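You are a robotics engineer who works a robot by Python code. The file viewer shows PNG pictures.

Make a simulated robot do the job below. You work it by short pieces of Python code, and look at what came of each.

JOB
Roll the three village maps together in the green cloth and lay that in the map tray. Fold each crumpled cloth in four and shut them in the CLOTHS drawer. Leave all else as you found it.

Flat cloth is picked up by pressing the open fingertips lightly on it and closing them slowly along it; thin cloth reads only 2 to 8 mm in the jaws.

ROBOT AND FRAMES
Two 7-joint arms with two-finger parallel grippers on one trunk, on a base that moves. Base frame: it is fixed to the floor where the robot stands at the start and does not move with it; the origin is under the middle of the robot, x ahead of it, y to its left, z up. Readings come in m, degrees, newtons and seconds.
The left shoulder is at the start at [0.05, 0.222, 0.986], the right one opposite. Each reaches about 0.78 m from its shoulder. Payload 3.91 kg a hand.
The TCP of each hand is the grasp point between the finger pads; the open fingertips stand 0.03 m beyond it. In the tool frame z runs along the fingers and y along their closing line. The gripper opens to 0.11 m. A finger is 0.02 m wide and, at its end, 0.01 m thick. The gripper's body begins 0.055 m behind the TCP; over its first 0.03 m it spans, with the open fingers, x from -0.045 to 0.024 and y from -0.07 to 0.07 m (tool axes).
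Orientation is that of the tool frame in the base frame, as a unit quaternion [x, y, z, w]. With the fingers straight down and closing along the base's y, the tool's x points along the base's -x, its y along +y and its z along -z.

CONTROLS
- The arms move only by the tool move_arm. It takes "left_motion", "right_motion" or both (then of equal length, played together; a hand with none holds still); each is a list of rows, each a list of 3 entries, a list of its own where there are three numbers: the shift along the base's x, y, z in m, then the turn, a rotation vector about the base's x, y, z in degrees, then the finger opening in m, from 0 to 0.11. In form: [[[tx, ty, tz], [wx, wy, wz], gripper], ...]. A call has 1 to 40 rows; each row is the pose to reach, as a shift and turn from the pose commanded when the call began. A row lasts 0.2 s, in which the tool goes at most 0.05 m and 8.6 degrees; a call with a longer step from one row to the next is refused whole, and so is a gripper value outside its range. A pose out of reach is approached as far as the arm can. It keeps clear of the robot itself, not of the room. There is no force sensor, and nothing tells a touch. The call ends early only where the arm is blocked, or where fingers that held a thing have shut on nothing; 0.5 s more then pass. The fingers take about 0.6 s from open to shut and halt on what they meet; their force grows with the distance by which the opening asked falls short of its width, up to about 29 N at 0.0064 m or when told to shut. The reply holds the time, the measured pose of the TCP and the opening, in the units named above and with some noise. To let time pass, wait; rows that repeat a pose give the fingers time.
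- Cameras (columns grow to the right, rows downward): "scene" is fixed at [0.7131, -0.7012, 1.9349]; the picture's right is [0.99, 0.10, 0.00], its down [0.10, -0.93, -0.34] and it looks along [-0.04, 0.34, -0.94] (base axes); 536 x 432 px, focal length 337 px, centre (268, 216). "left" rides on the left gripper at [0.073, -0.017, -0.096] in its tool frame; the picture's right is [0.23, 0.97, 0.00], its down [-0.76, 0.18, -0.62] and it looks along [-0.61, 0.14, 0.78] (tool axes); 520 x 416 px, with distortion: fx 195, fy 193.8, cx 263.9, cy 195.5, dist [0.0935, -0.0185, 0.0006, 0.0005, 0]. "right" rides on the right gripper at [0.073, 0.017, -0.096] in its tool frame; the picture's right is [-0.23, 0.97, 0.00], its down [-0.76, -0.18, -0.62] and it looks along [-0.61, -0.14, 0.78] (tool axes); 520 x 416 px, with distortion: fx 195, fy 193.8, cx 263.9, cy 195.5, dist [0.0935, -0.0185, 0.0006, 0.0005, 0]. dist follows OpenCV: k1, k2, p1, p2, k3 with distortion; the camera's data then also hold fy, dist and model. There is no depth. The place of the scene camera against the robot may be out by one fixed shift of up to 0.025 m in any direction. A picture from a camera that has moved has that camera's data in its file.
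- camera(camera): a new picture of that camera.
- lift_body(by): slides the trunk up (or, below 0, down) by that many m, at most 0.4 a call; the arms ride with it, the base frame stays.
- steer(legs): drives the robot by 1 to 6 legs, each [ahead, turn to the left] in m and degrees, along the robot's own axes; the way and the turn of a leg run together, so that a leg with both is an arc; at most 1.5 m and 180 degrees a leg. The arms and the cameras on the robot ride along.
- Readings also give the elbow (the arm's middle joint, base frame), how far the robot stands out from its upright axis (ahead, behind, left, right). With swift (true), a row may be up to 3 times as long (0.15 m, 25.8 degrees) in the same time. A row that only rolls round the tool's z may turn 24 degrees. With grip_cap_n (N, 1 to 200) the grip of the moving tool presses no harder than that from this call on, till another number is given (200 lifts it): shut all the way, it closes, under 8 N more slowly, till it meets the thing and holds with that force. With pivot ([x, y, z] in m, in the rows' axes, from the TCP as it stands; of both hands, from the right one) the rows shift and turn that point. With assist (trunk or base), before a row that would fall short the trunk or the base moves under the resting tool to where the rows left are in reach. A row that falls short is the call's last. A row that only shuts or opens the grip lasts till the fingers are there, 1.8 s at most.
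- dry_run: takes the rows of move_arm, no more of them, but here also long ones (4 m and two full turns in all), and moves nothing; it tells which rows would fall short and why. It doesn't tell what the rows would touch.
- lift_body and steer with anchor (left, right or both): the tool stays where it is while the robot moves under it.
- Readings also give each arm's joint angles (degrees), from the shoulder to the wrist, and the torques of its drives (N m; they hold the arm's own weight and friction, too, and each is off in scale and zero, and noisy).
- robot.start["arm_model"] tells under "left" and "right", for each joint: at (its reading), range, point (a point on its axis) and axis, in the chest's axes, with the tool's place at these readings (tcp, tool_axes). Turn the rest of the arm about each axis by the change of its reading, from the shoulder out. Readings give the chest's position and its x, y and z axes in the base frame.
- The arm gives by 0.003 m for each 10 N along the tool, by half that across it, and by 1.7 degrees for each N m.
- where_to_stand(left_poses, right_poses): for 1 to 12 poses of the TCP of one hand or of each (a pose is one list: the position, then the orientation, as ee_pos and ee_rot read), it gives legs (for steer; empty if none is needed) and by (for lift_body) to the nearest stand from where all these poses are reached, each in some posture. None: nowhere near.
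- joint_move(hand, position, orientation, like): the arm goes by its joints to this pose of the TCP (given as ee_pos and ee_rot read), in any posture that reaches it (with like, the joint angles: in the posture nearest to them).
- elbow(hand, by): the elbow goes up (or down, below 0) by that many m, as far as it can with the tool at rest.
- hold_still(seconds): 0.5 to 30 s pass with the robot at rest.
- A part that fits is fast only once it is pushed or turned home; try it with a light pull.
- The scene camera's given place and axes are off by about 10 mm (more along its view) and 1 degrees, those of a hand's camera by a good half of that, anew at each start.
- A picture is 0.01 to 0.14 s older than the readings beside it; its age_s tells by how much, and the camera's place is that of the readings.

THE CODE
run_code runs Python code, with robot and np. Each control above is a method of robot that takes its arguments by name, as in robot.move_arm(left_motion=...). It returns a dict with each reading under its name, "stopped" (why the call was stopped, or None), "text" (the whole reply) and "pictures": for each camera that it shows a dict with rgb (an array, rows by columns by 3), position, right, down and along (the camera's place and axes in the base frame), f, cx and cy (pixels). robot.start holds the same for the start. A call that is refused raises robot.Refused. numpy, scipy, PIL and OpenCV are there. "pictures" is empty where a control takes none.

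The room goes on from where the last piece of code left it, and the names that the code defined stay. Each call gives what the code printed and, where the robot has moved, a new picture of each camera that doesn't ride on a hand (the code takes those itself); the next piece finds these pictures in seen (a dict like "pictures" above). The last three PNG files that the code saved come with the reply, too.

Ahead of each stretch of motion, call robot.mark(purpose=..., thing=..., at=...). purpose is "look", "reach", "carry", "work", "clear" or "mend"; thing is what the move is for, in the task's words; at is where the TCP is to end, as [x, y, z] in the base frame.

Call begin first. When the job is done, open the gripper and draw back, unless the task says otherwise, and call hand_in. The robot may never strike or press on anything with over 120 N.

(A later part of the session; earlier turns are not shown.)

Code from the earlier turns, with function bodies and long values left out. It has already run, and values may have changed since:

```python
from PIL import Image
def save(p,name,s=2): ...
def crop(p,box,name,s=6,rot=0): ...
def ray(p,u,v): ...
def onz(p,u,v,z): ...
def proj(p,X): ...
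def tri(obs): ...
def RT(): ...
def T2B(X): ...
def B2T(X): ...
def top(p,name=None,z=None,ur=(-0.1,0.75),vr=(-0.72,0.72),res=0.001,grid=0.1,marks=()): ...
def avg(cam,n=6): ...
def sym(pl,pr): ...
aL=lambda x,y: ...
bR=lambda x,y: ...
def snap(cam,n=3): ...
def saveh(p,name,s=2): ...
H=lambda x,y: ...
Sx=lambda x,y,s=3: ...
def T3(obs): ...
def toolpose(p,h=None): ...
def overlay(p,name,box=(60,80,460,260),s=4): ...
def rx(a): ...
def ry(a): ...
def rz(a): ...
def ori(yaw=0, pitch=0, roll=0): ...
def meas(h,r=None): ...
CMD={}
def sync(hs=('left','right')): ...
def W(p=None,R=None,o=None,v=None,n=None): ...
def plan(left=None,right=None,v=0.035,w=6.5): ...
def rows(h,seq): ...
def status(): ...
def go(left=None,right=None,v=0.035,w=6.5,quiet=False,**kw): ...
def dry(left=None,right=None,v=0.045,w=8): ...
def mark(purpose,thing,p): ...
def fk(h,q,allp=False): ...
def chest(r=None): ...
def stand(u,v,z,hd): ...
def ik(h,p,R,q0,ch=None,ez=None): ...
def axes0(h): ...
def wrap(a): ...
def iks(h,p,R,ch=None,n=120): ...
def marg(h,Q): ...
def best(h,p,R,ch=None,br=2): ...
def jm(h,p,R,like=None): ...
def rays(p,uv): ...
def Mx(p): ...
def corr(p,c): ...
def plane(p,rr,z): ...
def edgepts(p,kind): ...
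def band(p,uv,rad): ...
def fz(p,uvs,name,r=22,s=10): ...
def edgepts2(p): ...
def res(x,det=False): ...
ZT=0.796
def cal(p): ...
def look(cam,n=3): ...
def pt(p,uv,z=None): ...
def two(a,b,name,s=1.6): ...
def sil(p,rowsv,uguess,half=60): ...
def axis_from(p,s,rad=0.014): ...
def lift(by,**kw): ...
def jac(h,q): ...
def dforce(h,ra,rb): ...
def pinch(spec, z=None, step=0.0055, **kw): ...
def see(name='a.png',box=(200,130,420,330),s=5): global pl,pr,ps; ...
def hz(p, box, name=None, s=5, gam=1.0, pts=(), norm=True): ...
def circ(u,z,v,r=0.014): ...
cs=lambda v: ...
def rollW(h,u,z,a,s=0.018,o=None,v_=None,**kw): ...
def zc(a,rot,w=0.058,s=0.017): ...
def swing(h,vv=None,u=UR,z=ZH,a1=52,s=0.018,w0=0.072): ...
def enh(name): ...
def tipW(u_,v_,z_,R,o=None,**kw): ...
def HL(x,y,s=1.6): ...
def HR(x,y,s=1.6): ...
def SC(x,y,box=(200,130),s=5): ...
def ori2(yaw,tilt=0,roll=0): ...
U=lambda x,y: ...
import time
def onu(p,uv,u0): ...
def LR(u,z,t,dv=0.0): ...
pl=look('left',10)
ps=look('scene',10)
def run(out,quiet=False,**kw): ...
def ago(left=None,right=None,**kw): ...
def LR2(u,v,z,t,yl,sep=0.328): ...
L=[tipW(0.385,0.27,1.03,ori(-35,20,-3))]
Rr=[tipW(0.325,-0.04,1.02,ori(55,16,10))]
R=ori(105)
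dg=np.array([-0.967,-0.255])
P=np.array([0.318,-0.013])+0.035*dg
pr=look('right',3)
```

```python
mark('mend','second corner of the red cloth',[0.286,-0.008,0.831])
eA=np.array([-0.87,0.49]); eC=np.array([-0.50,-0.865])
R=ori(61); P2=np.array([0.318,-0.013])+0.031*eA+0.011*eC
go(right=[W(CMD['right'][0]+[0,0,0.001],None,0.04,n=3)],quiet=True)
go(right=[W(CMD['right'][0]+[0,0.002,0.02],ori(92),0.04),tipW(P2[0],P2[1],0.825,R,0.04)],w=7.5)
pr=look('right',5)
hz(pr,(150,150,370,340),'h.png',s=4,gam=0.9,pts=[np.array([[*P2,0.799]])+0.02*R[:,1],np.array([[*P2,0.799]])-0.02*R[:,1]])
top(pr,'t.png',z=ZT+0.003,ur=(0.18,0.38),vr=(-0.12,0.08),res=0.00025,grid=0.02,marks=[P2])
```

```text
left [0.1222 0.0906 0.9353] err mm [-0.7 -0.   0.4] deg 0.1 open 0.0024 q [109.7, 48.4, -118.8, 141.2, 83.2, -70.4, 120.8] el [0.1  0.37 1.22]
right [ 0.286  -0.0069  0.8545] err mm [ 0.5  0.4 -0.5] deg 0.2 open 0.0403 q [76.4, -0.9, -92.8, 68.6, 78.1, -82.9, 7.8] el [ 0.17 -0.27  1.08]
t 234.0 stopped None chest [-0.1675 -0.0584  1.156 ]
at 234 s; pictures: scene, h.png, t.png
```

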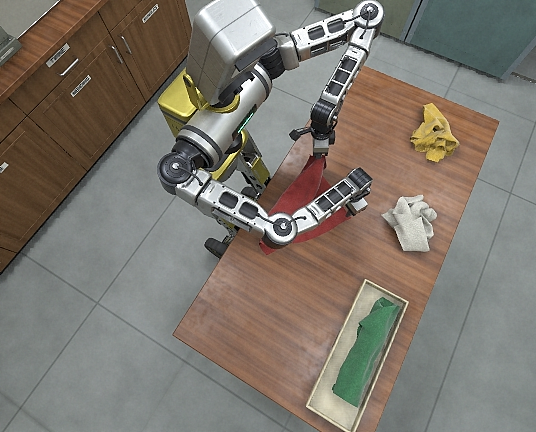

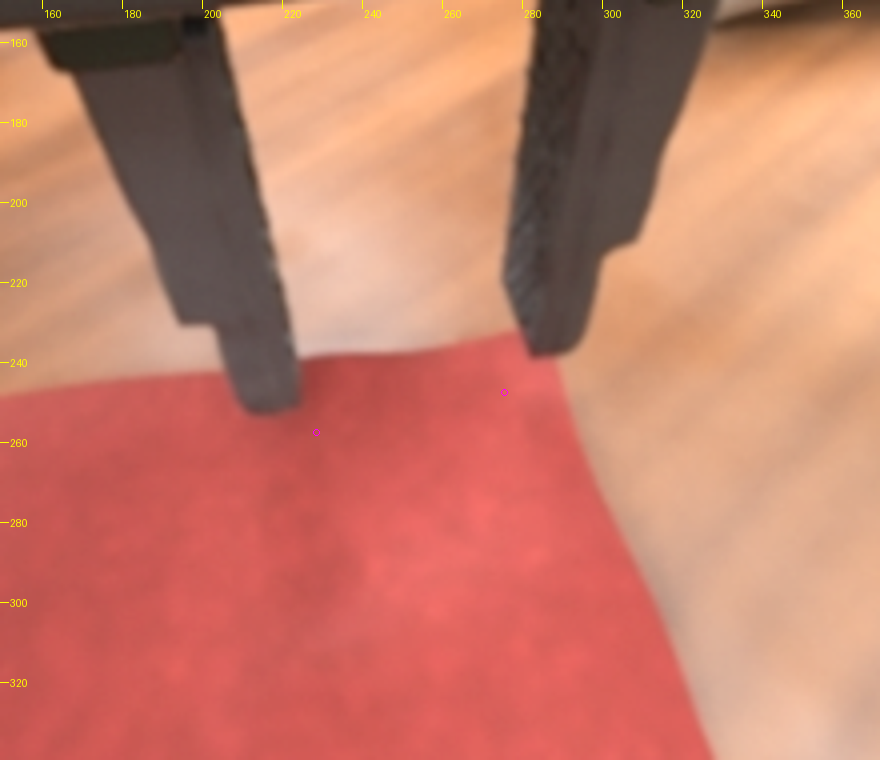

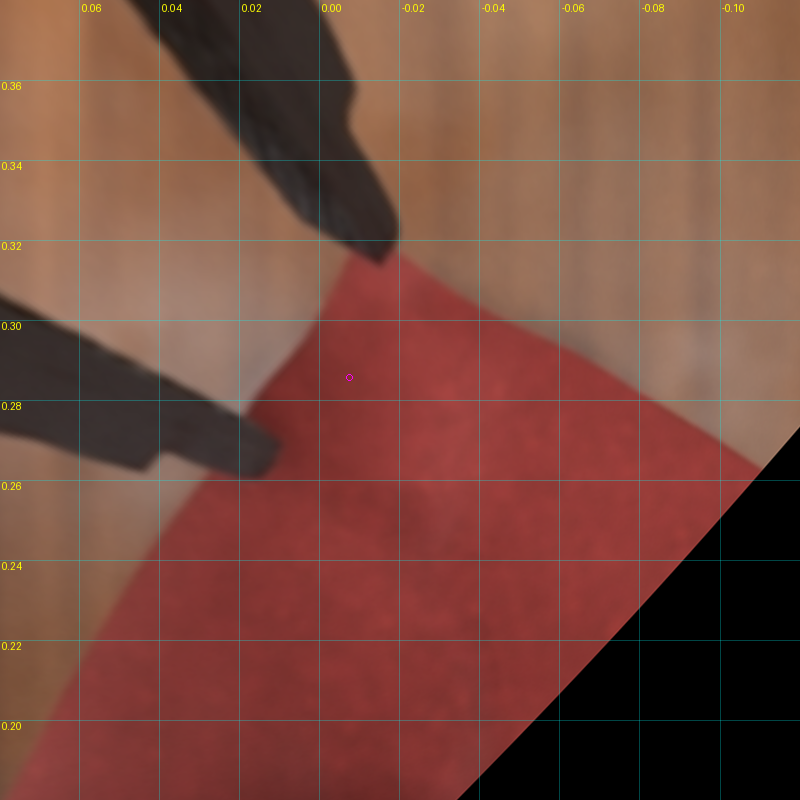

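```python
R=ori(59); eA=np.array([-0.857,0.515]); eC=np.array([-0.515,-0.857])
P2=np.array([0.322,-0.010])+0.032*eA+0.009*eC
go(right=[tipW(P2[0],P2[1],0.811,R,0.04),tipW(P2[0],P2[1],0.7999,R,0.04,v=0.012)],quiet=True)
pr=look('right',3); a=hz(pr,(170,170,350,330),s=4)
pinch({'right':0},step=0.005)
pr=look('right',3); Image.fromarray(np.hstack([a,hz(pr,(170,170,350,330),s=4)])).save('h.png')
```

```text
left [0.122  0.0906 0.9355] err mm [-1.   0.   0.6] deg 0.1 open 0.0024 q [109.7, 48.4, -118.8, 141.2, 83.2, -70.3, 120.8] el [0.1  0.37 1.22]
right [ 0.2901 -0.0007  0.8312] err mm [0.2 0.6 1.3] deg 0.3 open 0.0024 q [73.8, -3.0, -93.4, 63.8, 76.6, -80.5, 7.7] el [ 0.16 -0.25  1.07]
t 242.6 stopped None chest [-0.1678 -0.0584  1.156 ]
at 243 s; pictures: scene, h.png
```

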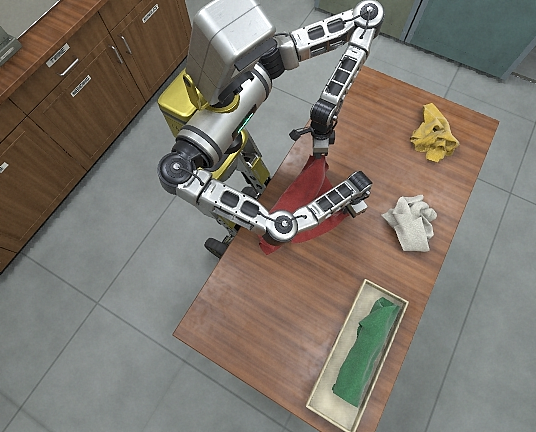

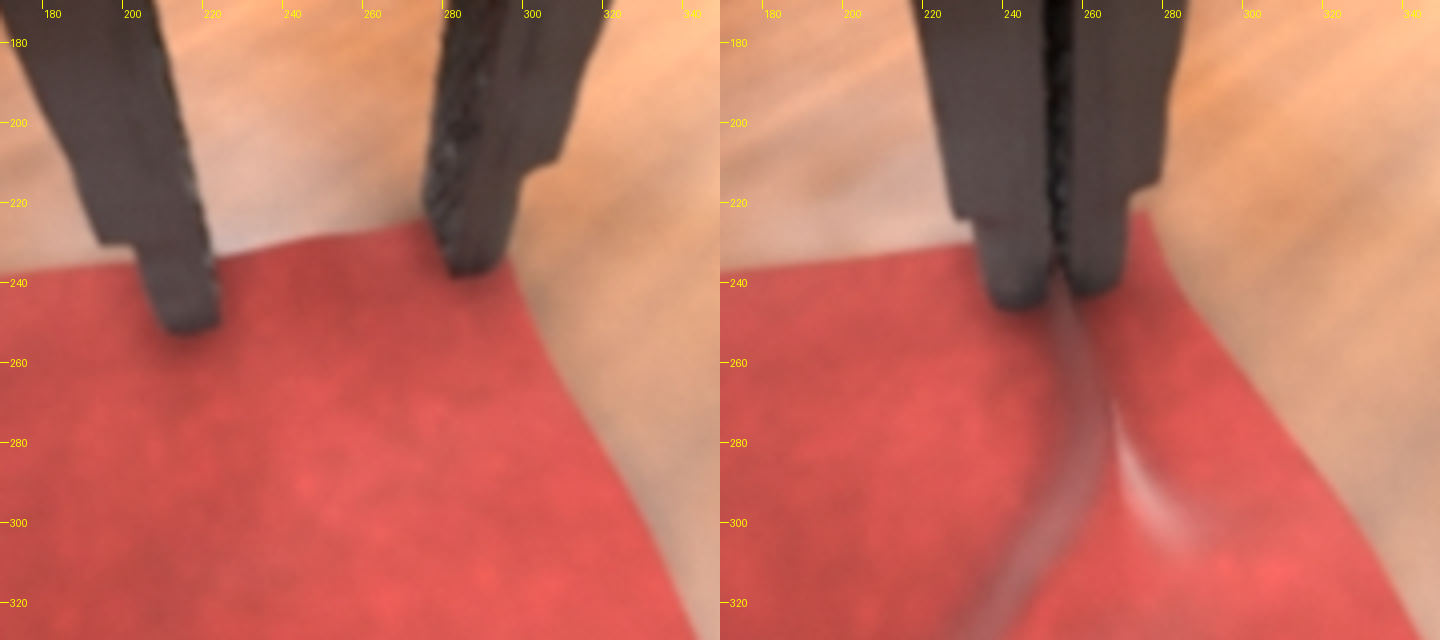

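```python
mark('work','red cloth',[0.32,0.0,1.17])
L=[tipW(0.095,0.03,1.02,ori(33,-2,-10)),tipW(0.066,0.0,1.145,ori(38,0,-22))]
Rr=[tipW(0.305,0.0,0.99,ori(72,10,8)),tipW(0.319,0.0,1.145,ori(88,14,20))]
ago(left=L,right=Rr,v=0.033,w=6)
time.sleep(1.5)
see(box=(250,80,470,280),s=4)
```

```text
9 rows; every row is in reach
left [0.0651 0.0112 1.1731] err mm [-0.9 -0.   0.3] deg 0.3 open 0.0024 q [132.1, 48.1, -84.3, 132.3, 135.8, -75.2, 128.2] el [0.05 0.37 1.3 ]
right [ 0.3125 -0.0099  1.1723] err mm [ 0.3  0.4 -0.1] deg 0.4 open 0.0022 q [101.9, 8.2, -69.0, 76.8, 91.3, -91.2, -21.1] el [ 0.16 -0.31  1.22]
t 245.4 stopped None chest [-0.1674 -0.0584  1.1559]
at 247 s; pictures: scene, a.png, s.png
```

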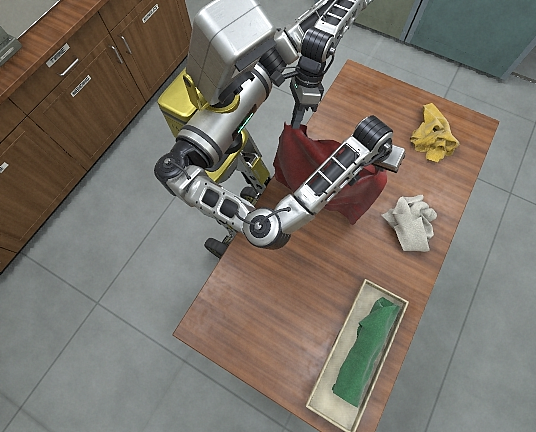

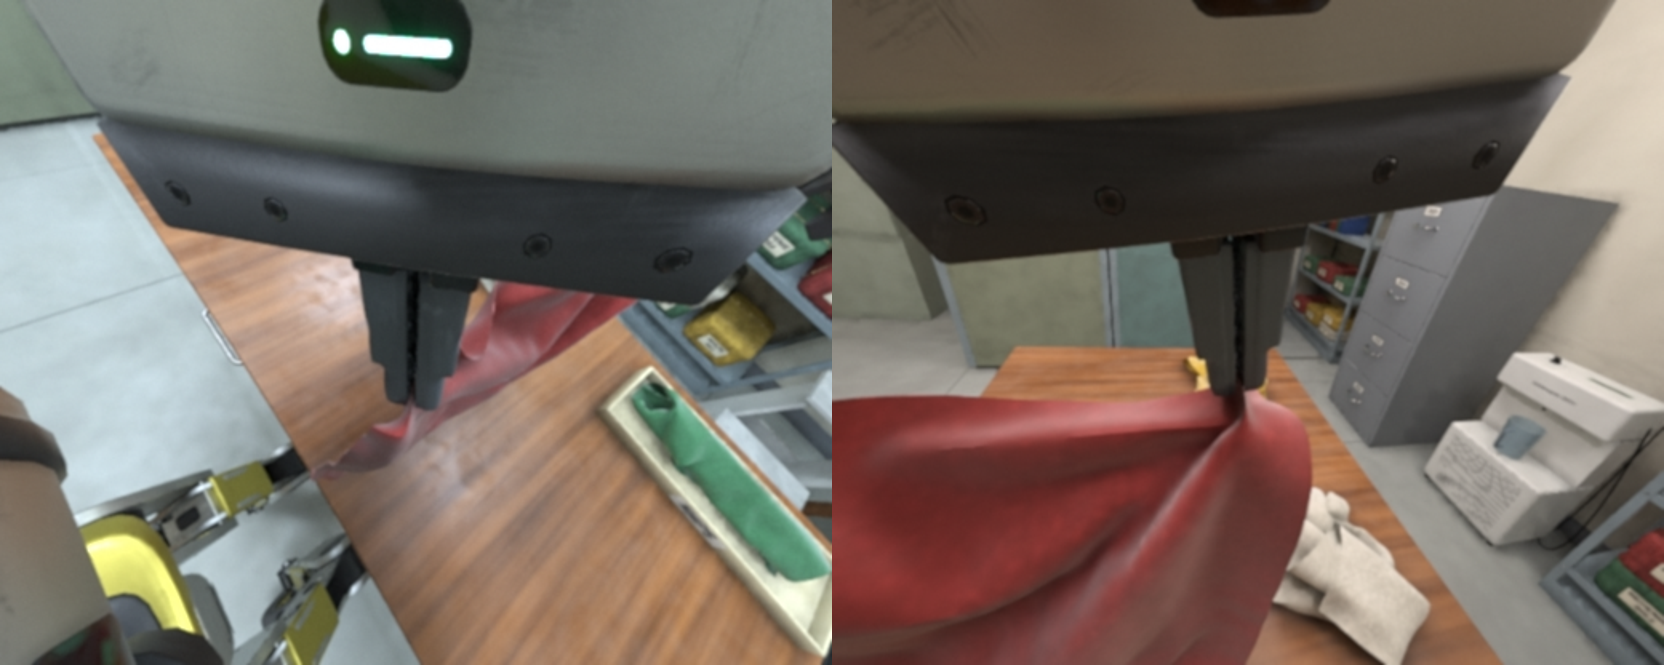

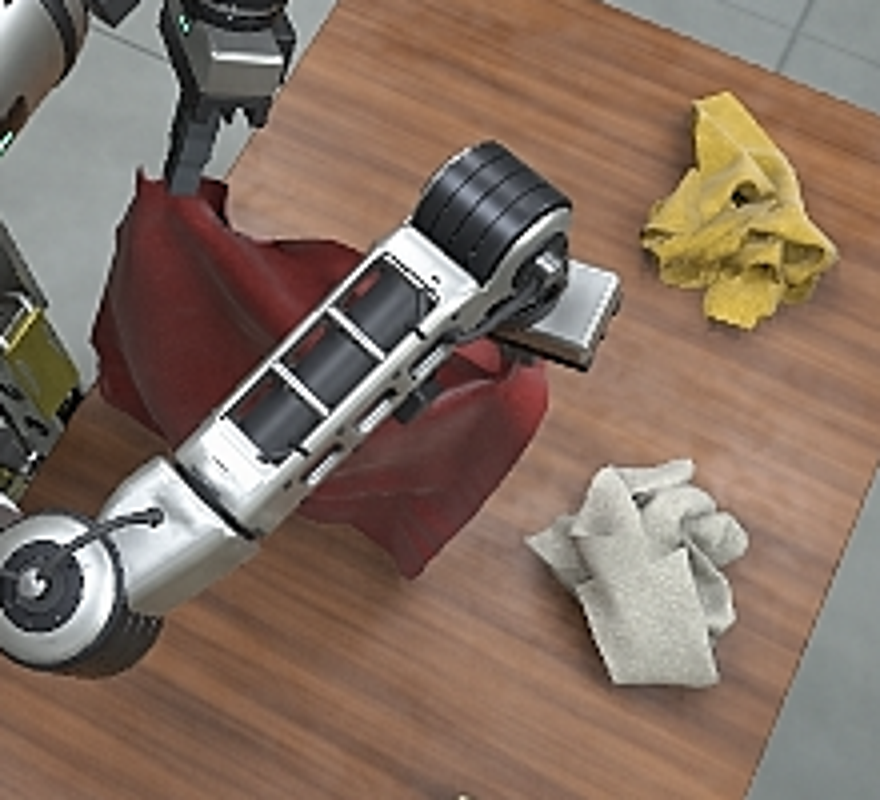

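```python
HANDLE1=pl
def onv(p,uv,v0):
    o,d=ray(p,*uv); a=B2T(o); b=B2T(o+d); return a+(b-a)*(v0-a[1])/(b[1]-a[1])
for q in ((850,400),(950,396),(1050,402),(1150,397),(1210,393),(1260,393),(1305,425),(1310,490)):
    print(q,onv(pr,HR(*q)[1:] if len(HR(*q))==3 else HR(*q),0.0))
for q in ((140,170),(228,185),(235,235),(330,243),(548,380),(100,395),(412,575)):
    print(q,onv(ps,(250+q[0]/4-.5,80+q[1]/4-.5),0.0))
hz(ps,(265,110,400,235),'s.png',s=8,gam=0.7)
```

```text
(850, 400) [0.1926 0.     1.1403]
(950, 396) [0.2165 0.     1.1402]
(1050, 402) [0.2448 0.     1.1352]
(1150, 397) [0.2814 0.     1.1352]
(1210, 393) [0.3076 0.     1.1359]
(1260, 393) [0.3323 0.     1.1346]
(1305, 425) [0.3628 0.     1.1114]
(1310, 490) [0.3811 0.     1.0552]
(140, 170) [0.0363 0.     1.1422]
(228, 185) [0.102  0.     1.1695]
(235, 235) [0.1127 0.     1.1194]
(330, 243) [0.1789 0.     1.1585]
(548, 380) [0.3454 0.     1.1215]
(100, 395) [0.0057 0.     0.7756]
(412, 575) [0.3405 0.     0.731 ]
at 247 s; pictures: s.png
```

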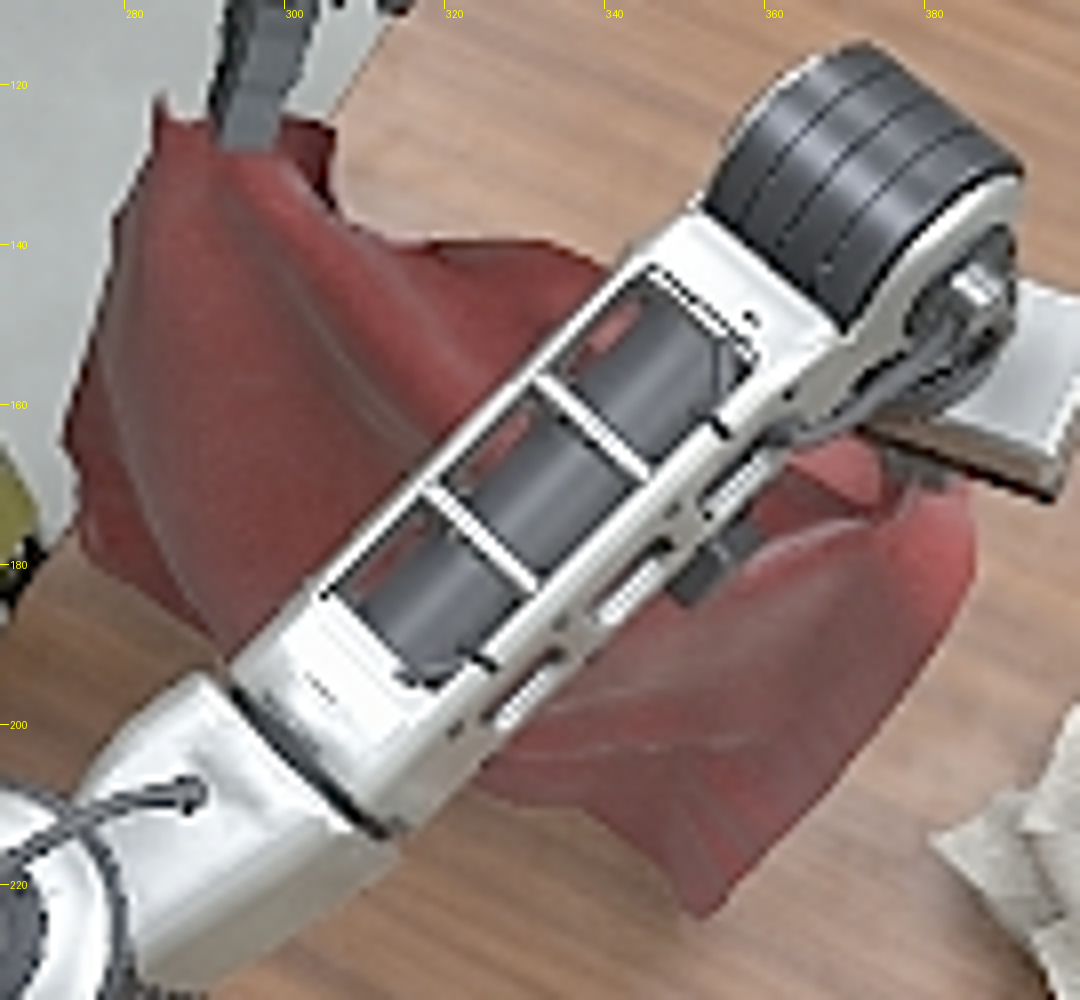

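```python
mark('work','red cloth',[0.352,-0.285,0.995])
UL,UR=0.084,0.353
def F1(v,z,rl,rr,pr_=10,yl=38,yr=90): return tipW(UL,v,z,ori(yl,0,rl)),tipW(UR,v,z,ori(yr,pr_,rr))
pts=[(-0.05,1.14,-22,18,14),(-0.15,1.075,-22,12,12),(-0.24,1.0,-22,5,10),(-0.285,0.965,-22,0,8)]
L=[F1(*p)[0] for p in pts]; Rr=[F1(*p)[1] for p in pts]
ago(left=L,right=Rr,v=0.03,w=6)
see(box=(230,130,450,330),s=4)
```

```text
8 rows; every row is in reach
left [ 0.0833 -0.274   0.9928] err mm [-0.7 -0.2 -0. ] deg 0.4 open 0.0024 q [119.1, -16.0, -106.5, 97.9, 109.2, -43.4, 147.7] el [0.13 0.05 1.29]
right [ 0.3493 -0.285   0.9946] err mm [ 0.5 -0.  -0.1] deg 0.2 open 0.0022 q [87.4, 41.7, -81.2, 88.4, 82.2, -91.4, -45.5] el [ 0.11 -0.47  1.15]
t 250.2 stopped None chest [-0.1675 -0.0583  1.1557]
at 250 s; pictures: scene, a.png, s.png
```

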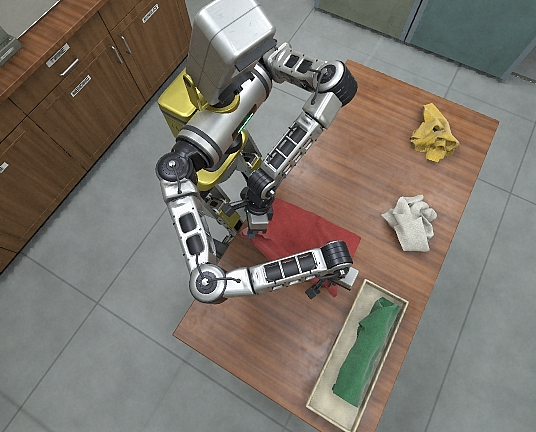

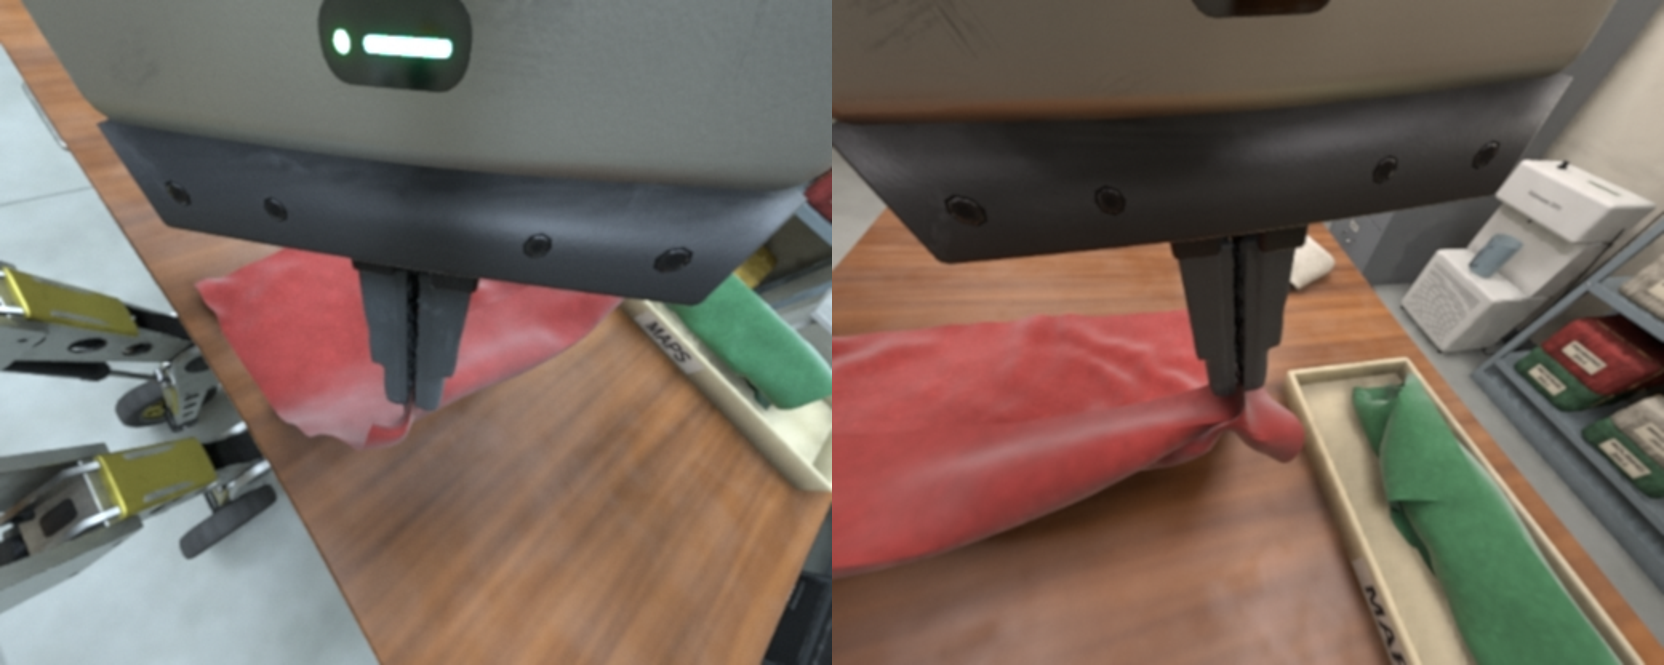

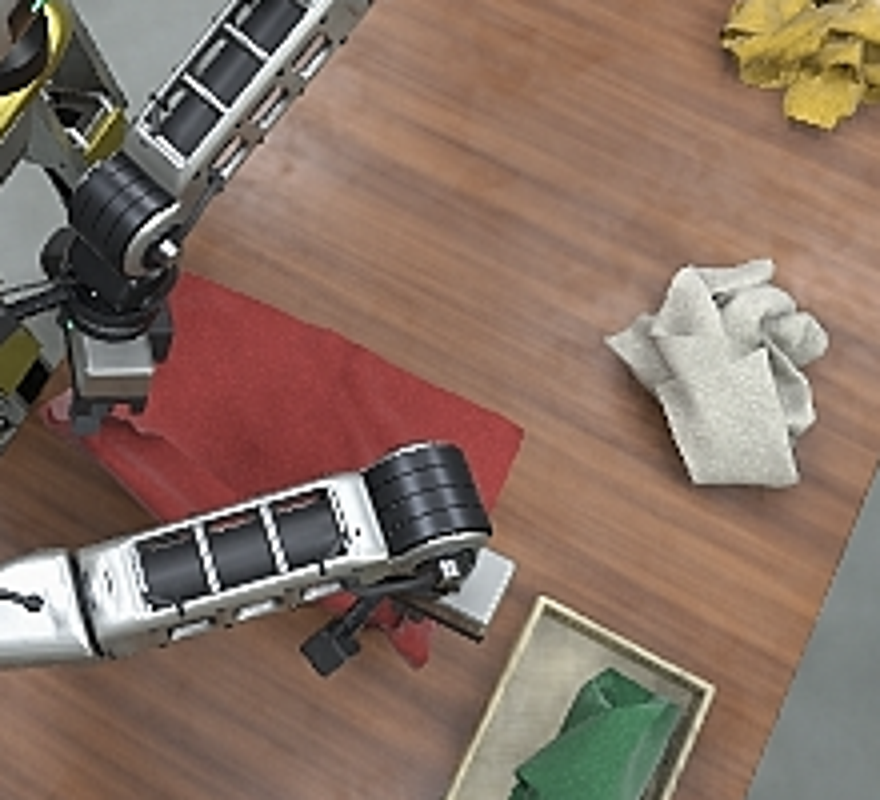

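```python
ps=look('scene',8)
top(ps,'t.png',z=ZT+0.003,ur=(-0.02,0.45),vr=(-0.35,0.05),res=0.0005,grid=0.05)
print(pt(pl,HL(197,283)[-2:],ZT+0.003),pt(pl,HL(283,420)[-2:],ZT+0.003),pt(ps,(230+523/4-.5,130+430/4-.5),ZT+0.003))
top(pl,'t2.png',z=ZT+0.003,ur=(-0.02,0.30),vr=(-0.35,0.05),res=0.0005,grid=0.05)
```

```text
[ 0.0286 -0.0734  0.799 ] [ 0.0268 -0.2311  0.799 ] [ 0.3824 -0.0623  0.799 ]
at 250 s; pictures: t.png, t2.png
```

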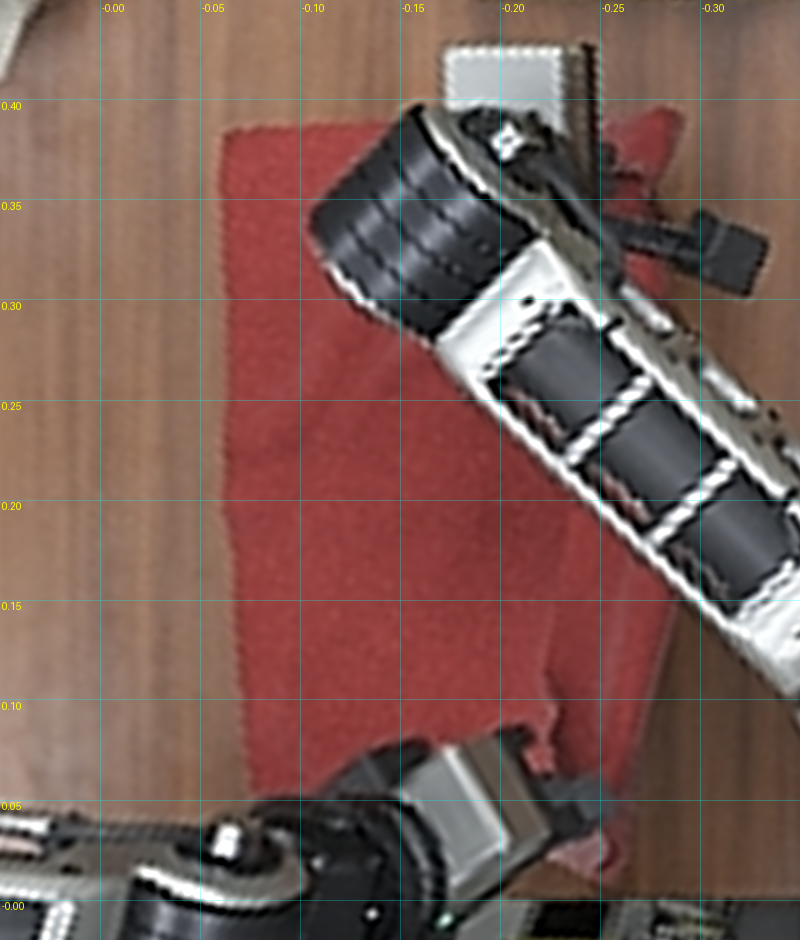

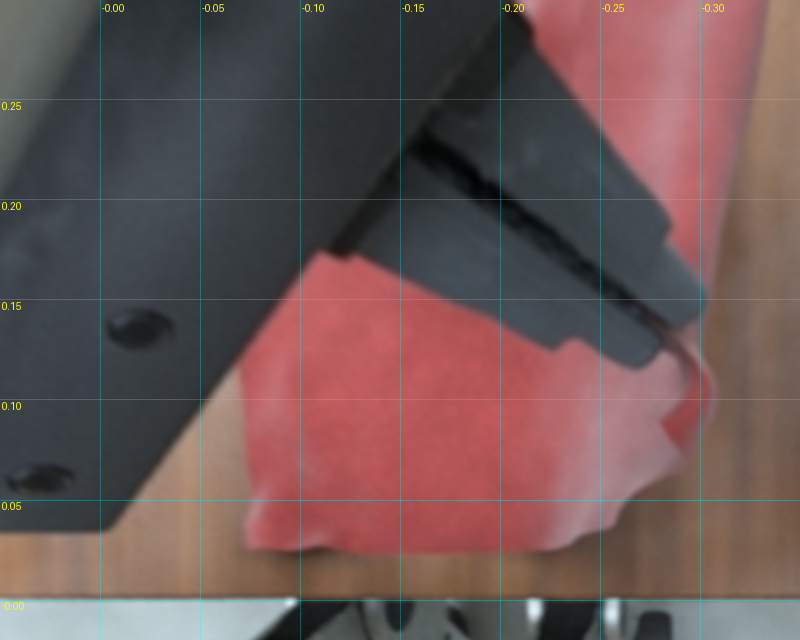

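```python
mark('work','red cloth, first fold',[0.333,-0.07,0.832])
L=[tipW(0.076,-0.243,0.955,ori(39,0,-17)),tipW(0.065,-0.168,0.888,ori(41,0,-8)),tipW(0.057,-0.106,0.818,ori(43))]
Rr=[tipW(0.347,-0.232,0.968,ori(90,6,0)),tipW(0.339,-0.145,0.897,ori(91,3,0)),tipW(0.333,-0.072,0.818,ori(92))]
ago(left=L,right=Rr,v=0.028,w=6)
see(box=(230,130,450,330),s=4)
top(ps,'t.png',z=ZT+0.005,ur=(-0.02,0.45),vr=(-0.35,0.05),res=0.0005,grid=0.05)
```

```text
7 rows; every row is in reach
left [ 0.0564 -0.1053  0.8483] err mm [-0.6  0.7  0.3] deg 0.1 open 0.0024 q [107.9, -11.7, -125.6, 117.8, 88.8, -47.6, 168.8] el [0.16 0.08 1.23]
right [ 0.3327 -0.0719  0.8474] err mm [-0.3  0.1 -0.6] deg 0.4 open 0.0022 q [74.8, 6.2, -89.3, 64.9, 76.3, -82.8, -34.1] el [ 0.16 -0.3   1.08]
t 253.0 stopped None chest [-0.1676 -0.0585  1.1556]
at 253 s; pictures: scene, a.png, s.png, t.png
```

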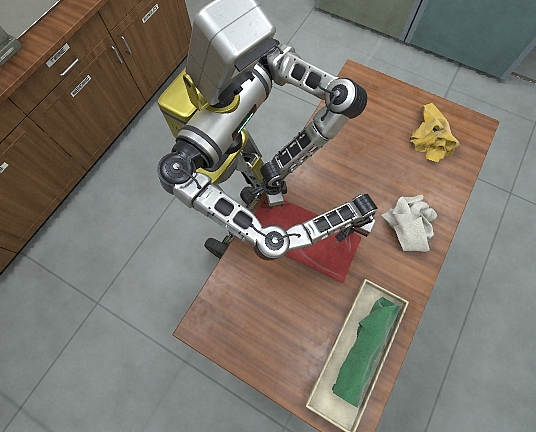

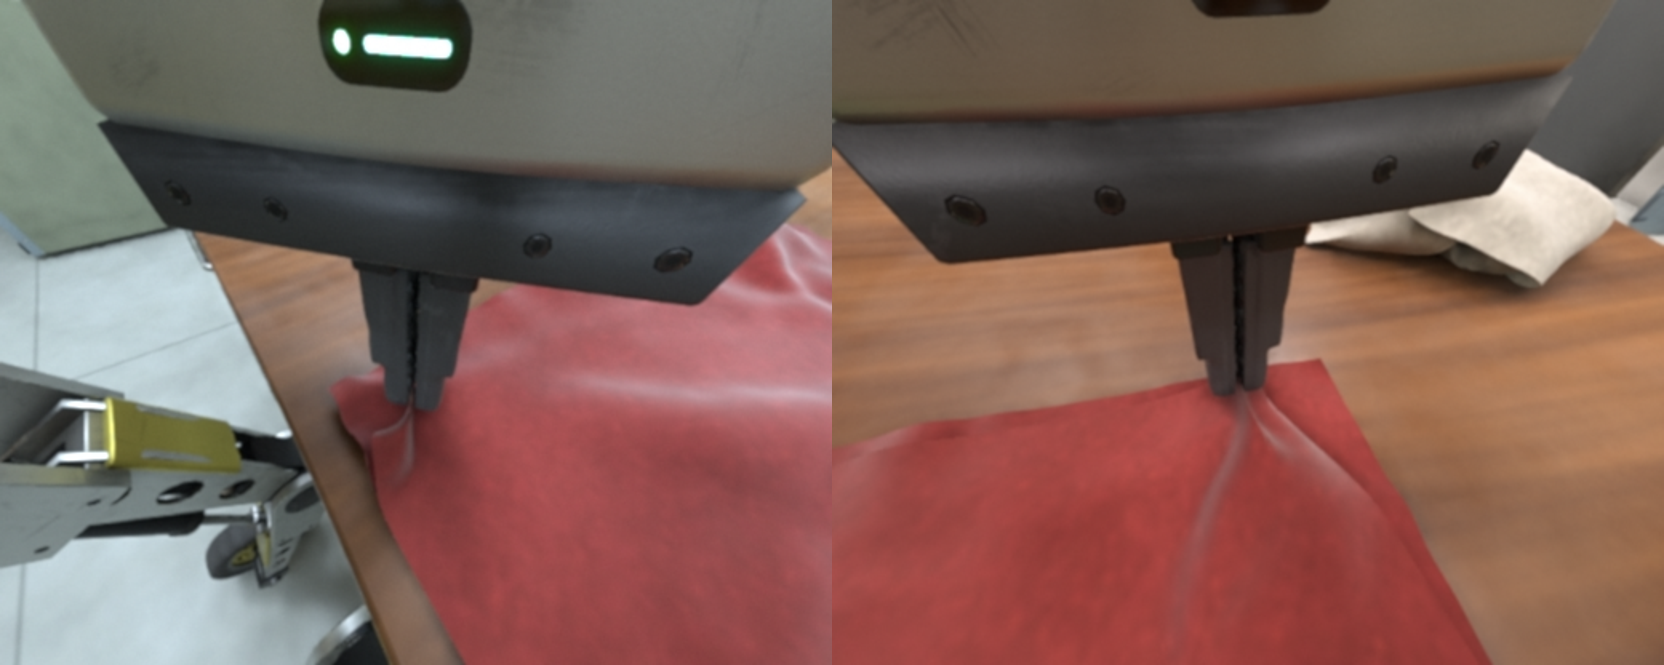

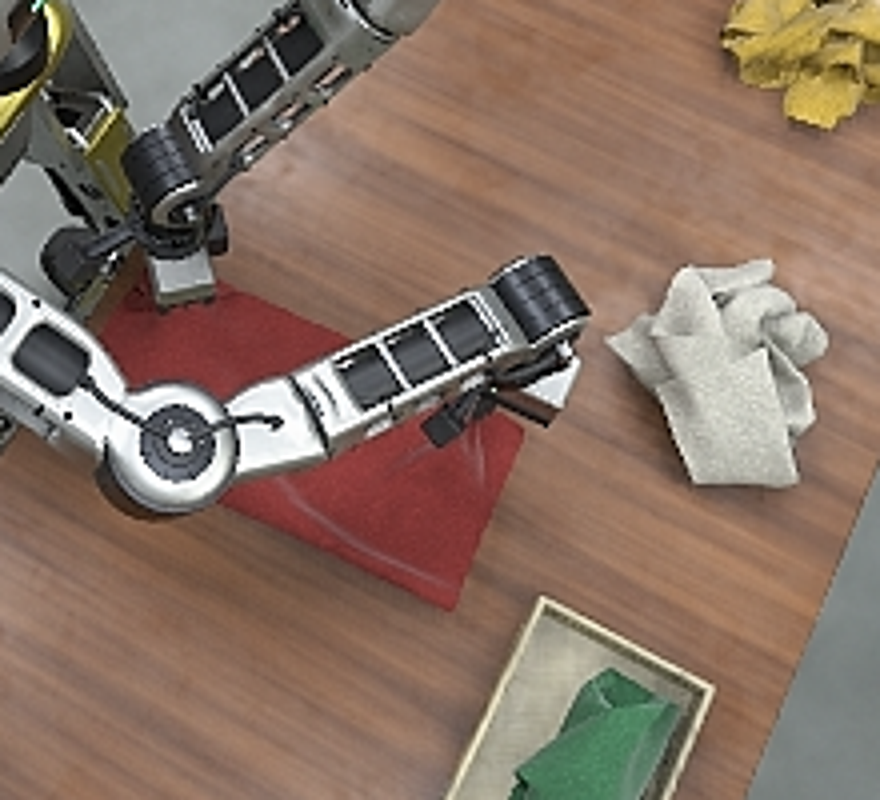

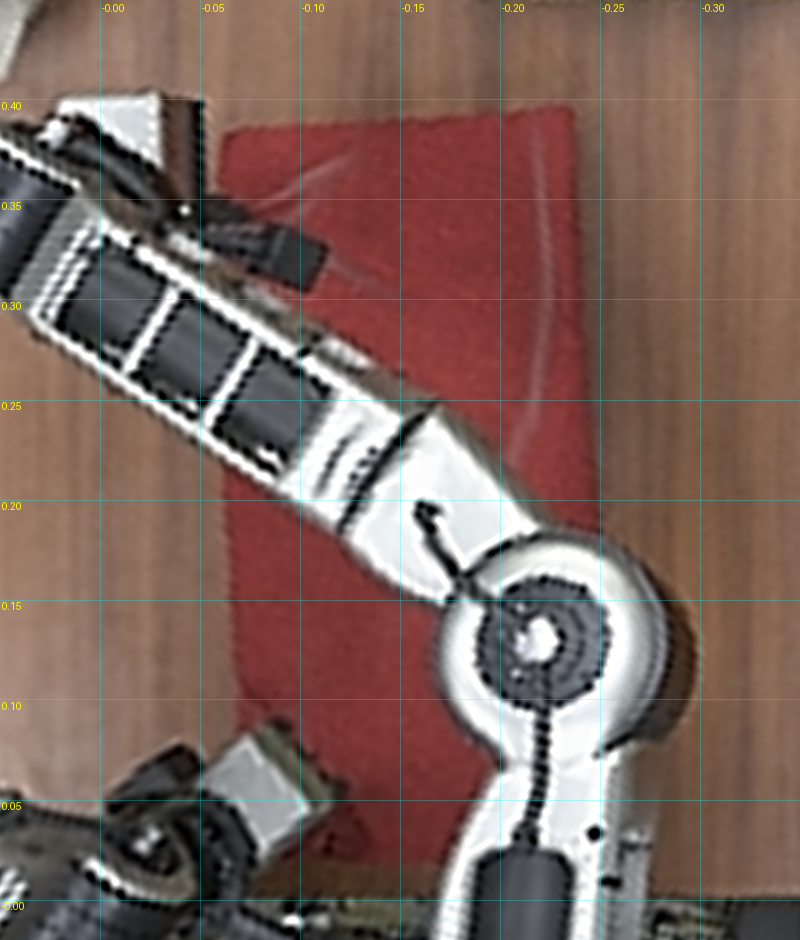

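```python
def unpinch(spec,o,step=0.008,**kw):
    # spec: hand -> k (finger on the tool's +y/-y side stays still); o: hand -> final opening
    out={}; n=max(int(np.ceil((o[h]-0.012)/step)) for h in spec)
    for h,k in spec.items():
        p,R_,_=CMD[h]; os_=list(np.linspace(0.012,o[h],n+1))+[o[h]]
        out[h]=[(p-k*R_[:,1]*(a-0.003)/2,R_,float(a)) for a in os_]
    return run(out,**kw)
go(left=[tipW(0.057,-0.104,0.8015,ori(43),v=0.012)],right=[tipW(0.333,-0.075,0.8015,ori(92),v=0.012)],quiet=True)
mark('clear','red cloth',[0.35,-0.075,0.87])
unpinch({'left':-1,'right':1},{'left':0.034,'right':0.04},quiet=True)
go(left=[W(CMD['left'][0]+[0.004,0.002,0.04])],right=[W(CMD['right'][0]+[0,-0.004,0.04])],v=0.03)
see(box=(230,130,450,330),s=4)
```

```text
left [ 0.0494 -0.0906  0.872 ] err mm [-1.   0.   0.5] deg 0.2 open 0.0336 q [100.5, -2.0, -116.7, 123.3, 83.8, -61.8, 168.9] el [0.18 0.12 1.2 ]
right [ 0.3515 -0.0784  0.8711] err mm [-0.   0.  -0.4] deg 0.3 open 0.0403 q [77.1, 5.2, -87.1, 60.6, 77.7, -85.4, -38.0] el [ 0.17 -0.3   1.09]
t 256.0 stopped None chest [-0.1675 -0.0584  1.1551]
at 256 s; pictures: scene, a.png, s.png
```

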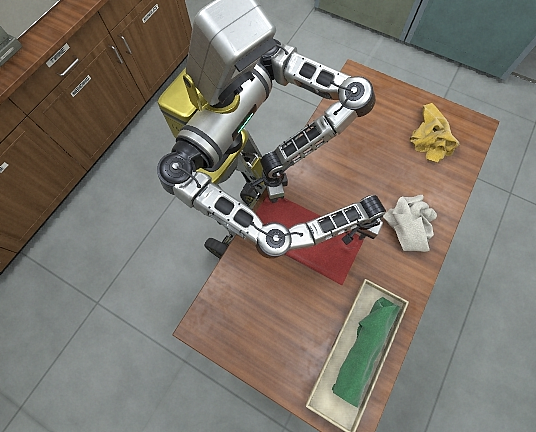

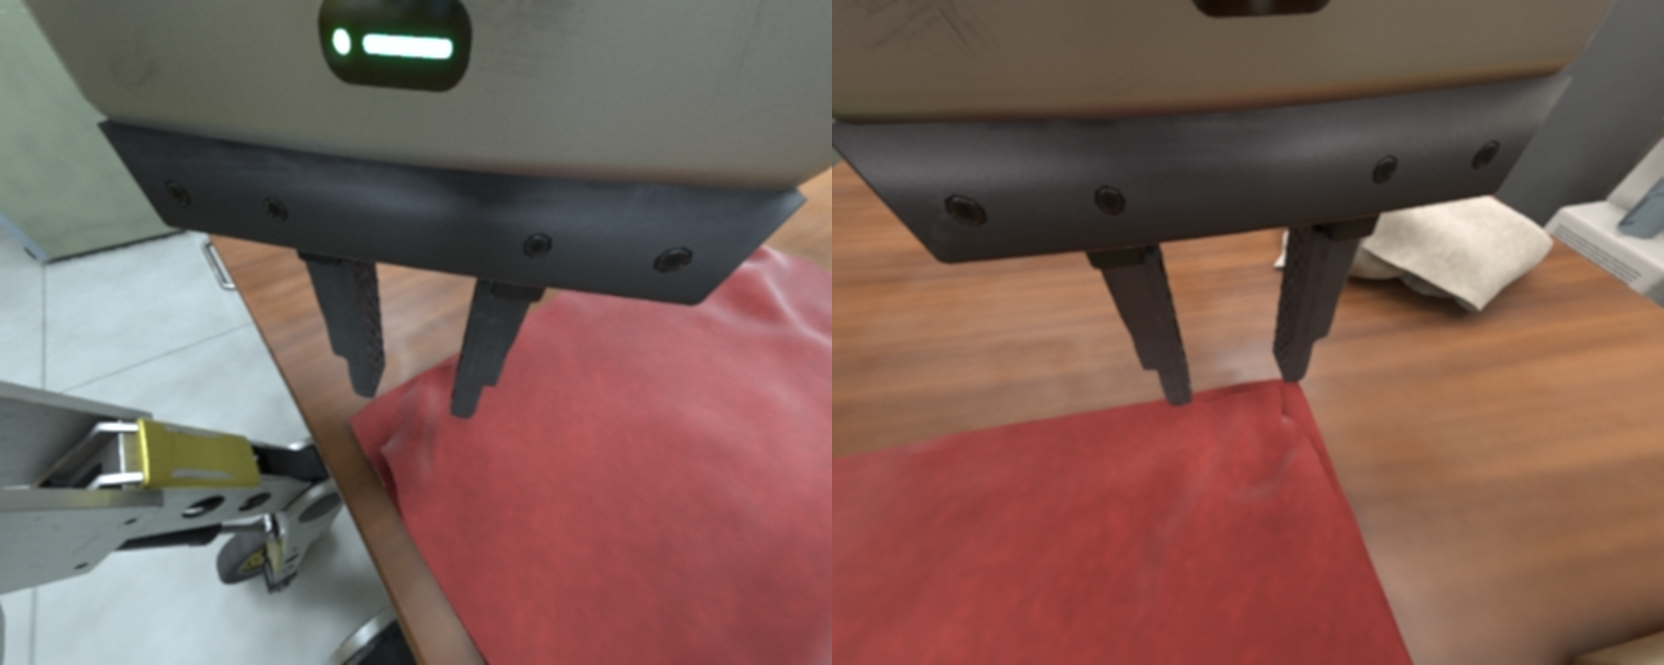

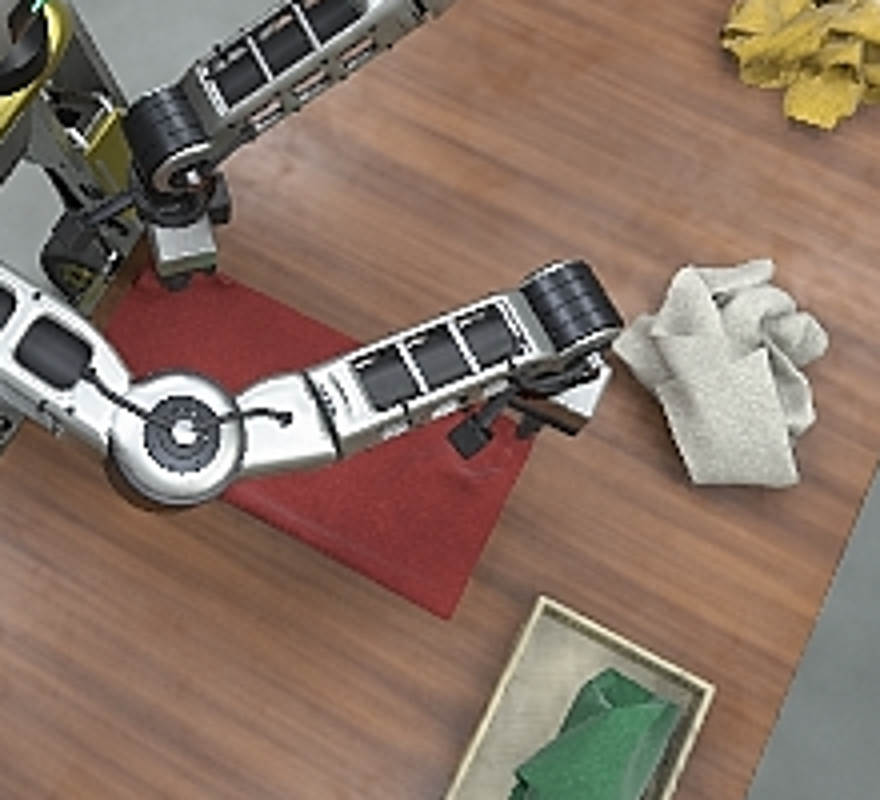

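```python
pr=look('right',8); ps=look('scene',8)
top(pr,'t.png',z=ZT+0.004,ur=(0.26,0.44),vr=(-0.2,-0.02),res=0.00025,grid=0.02)
top(ps,'t2.png',z=ZT+0.005,ur=(-0.02,0.45),vr=(-0.35,0.05),res=0.0005,grid=0.05)
print(best('left',[0.36,-0.07,0.831],ori(-90)),best('right',[0.365,-0.24,0.831],ori(90)))
for v in (0.15,0.2,0.24):
  for u,z in ((0.2,0.835),(0.03,0.99),(0.28,1.15)):
    for roll in (15,25,35):
        print(v,u,z,roll,best('right',[u,v,z],ori(90,0,roll)), best('left',[u,v+0.165,z],ori(-90,0,0)))
```

```text
(25, array([ 75.,   2., -91.,  53.,  79., -80., -37.]), array([0.18, 0.15, 1.08])) (43, array([  82.,   26., -104.,   68.,   90.,  -71.,  -49.]), array([ 0.15, -0.4 ,  1.11]))
0.15 0.2 0.835 15 (5, array([ 67., -18., -91.,  63.,  70., -71., -10.]), array([ 0.13, -0.18,  1.05])) (45, array([ 67.,  79., -90., 110.,  78., -70., -56.]), array([-0.03,  0.45,  1.13]))
0.15 0.2 0.835 25 (12, array([ 64., -11., -89.,  71.,  68., -63., -10.]), array([ 0.14, -0.21,  1.03])) (45, array([ 67.,  79., -90., 110.,  78., -70., -56.]), array([-0.03,  0.45,  1.13]))
0.15 0.2 0.835 35 (17, array([ 62.,  -6., -89.,  76.,  69., -52., -12.]), array([ 0.14, -0.24,  1.02])) (45, array([ 67.,  79., -90., 110.,  78., -70., -56.]), array([-0.03,  0.45,  1.13]))
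0.15 0.03 0.99 15 (2, array([ 98., -21., -90.,  98.,  90., -73.,  29.]), array([ 0.15, -0.16,  1.19])) None
0.15 0.03 0.99 25 (7, array([ 92., -16., -90., 106.,  78., -68.,  33.]), array([ 0.16, -0.19,  1.16])) None
0.15 0.03 0.99 35 (12, array([ 87., -11., -90., 113.,  67., -63.,  37.]), array([ 0.17, -0.21,  1.14])) None
0.15 0.28 1.15 15 None (16, array([ 143.,   58., -130.,   85.,  115.,  -99.,  -69.]), array([0.01, 0.4 , 1.29]))
0.15 0.28 1.15 25 (3, array([113., -20., -90.,  42., 122., -79., -28.]), array([ 0.13, -0.17,  1.26])) (16, array([ 143.,   58., -130.,   85.,  115.,  -99.,  -69.]), array([0.01, 0.4 , 1.29]))
0.15 0.28 1.15 35 (11, array([111., -12., -91.,  55., 125., -66., -26.]), array([ 0.15, -0.21,  1.26])) (16, array([ 143.,   58., -130.,   85.,  115.,  -99.,  -69.]), array([0.01, 0.4 , 1.29]))
0.2 0.2 0.835 15 None (46, array([ 59.,  83., -81., 104.,  81., -69., -67.]), array([-0.05,  0.45,  1.13]))
0.2 0.2 0.835 25 (0, array([ 65., -23., -90.,  56.,  71., -61., -14.]), array([ 0.12, -0.16,  1.04])) (46, array([ 59.,  83., -81., 104.,  81., -69., -67.]), array([-0.05,  0.45,  1.13]))
0.2 0.2 0.835 35 (7, array([ 63., -16., -91.,  63.,  72., -50., -14.]), array([ 0.13, -0.19,  1.03])) (46, array([ 59.,  83., -81., 104.,  81., -69., -67.]), array([-0.05,  0.45,  1.13]))
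0.2 0.03 0.99 15 None (4, array([ -60.,   56.,   79.,  138.,   89., -111.,  -73.]), array([-0.23,  0.42,  1.08]))
0.2 0.03 0.99 25 None (4, array([ -60.,   56.,   79.,  138.,   89., -111.,  -73.]), array([-0.23,  0.42,  1.08]))
0.2 0.03 0.99 35 (3, array([ 87., -20., -90., 101.,  69., -61.,  34.]), array([ 0.15, -0.17,  1.14])) (4, array([ -60.,   56.,   79.,  138.,   89., -111.,  -73.]), array([-0.23,  0.42,  1.08]))
0.2 0.28 1.15 15 None (13, array([ 143.,   60., -131.,   79.,  112., -102.,  -77.]), array([0.  , 0.41, 1.27]))
0.2 0.28 1.15 25 None (13, array([ 143.,   60., -131.,   79.,  112., -102.,  -77.]), array([0.  , 0.41, 1.27]))
0.2 0.28 1.15 35 None (13, array([ 143.,   60., -131.,   79.,  112., -102.,  -77.]), array([0.  , 0.41, 1.27]))
0.24 0.2 0.835 15 None (48, array([ 71.,  85., -94.,  98.,  85., -67., -75.]), array([-0.06,  0.46,  1.14]))
0.24 0.2 0.835 25 None (48, array([ 71.,  85., -94.,  98.,  85., -67., -75.]), array([-0.06,  0.46,  1.14]))
0.24 0.2 0.835 35 None (48, array([ 71.,  85., -94.,  98.,  85., -67., -75.]), array([-0.06,  0.46,  1.14]))
0.24 0.03 0.99 15 None (3, array([ -63.,   55.,   81.,  130.,   87., -110.,  -82.]), array([-0.24,  0.42,  1.08]))
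0.24 0.03 0.99 25 None (3, array([ -63.,   55.,   81.,  130.,   87., -110.,  -82.]), array([-0.24,  0.42,  1.08]))
0.24 0.03 0.99 35 None (3, array([ -63.,   55.,   81.,  130.,   87., -110.,  -82.]), array([-0.24,  0.42,  1.08]))
0.24 0.28 1.15 15 None (13, array([ 144.,   61., -134.,   72.,  111., -102.,  -85.]), array([-0.  ,  0.41,  1.27]))
0.24 0.28 1.15 25 None (13, array([ 144.,   61., -134.,   72.,  111., -102.,  -85.]), array([-0.  ,  0.41,  1.27]))
0.24 0.28 1.15 35 None (13, array([ 144.,   61., -134.,   72.,  111., -102.,  -85.]), array([-0.  ,  0.41,  1.27]))
at 256 s; pictures: t.png, t2.png
```

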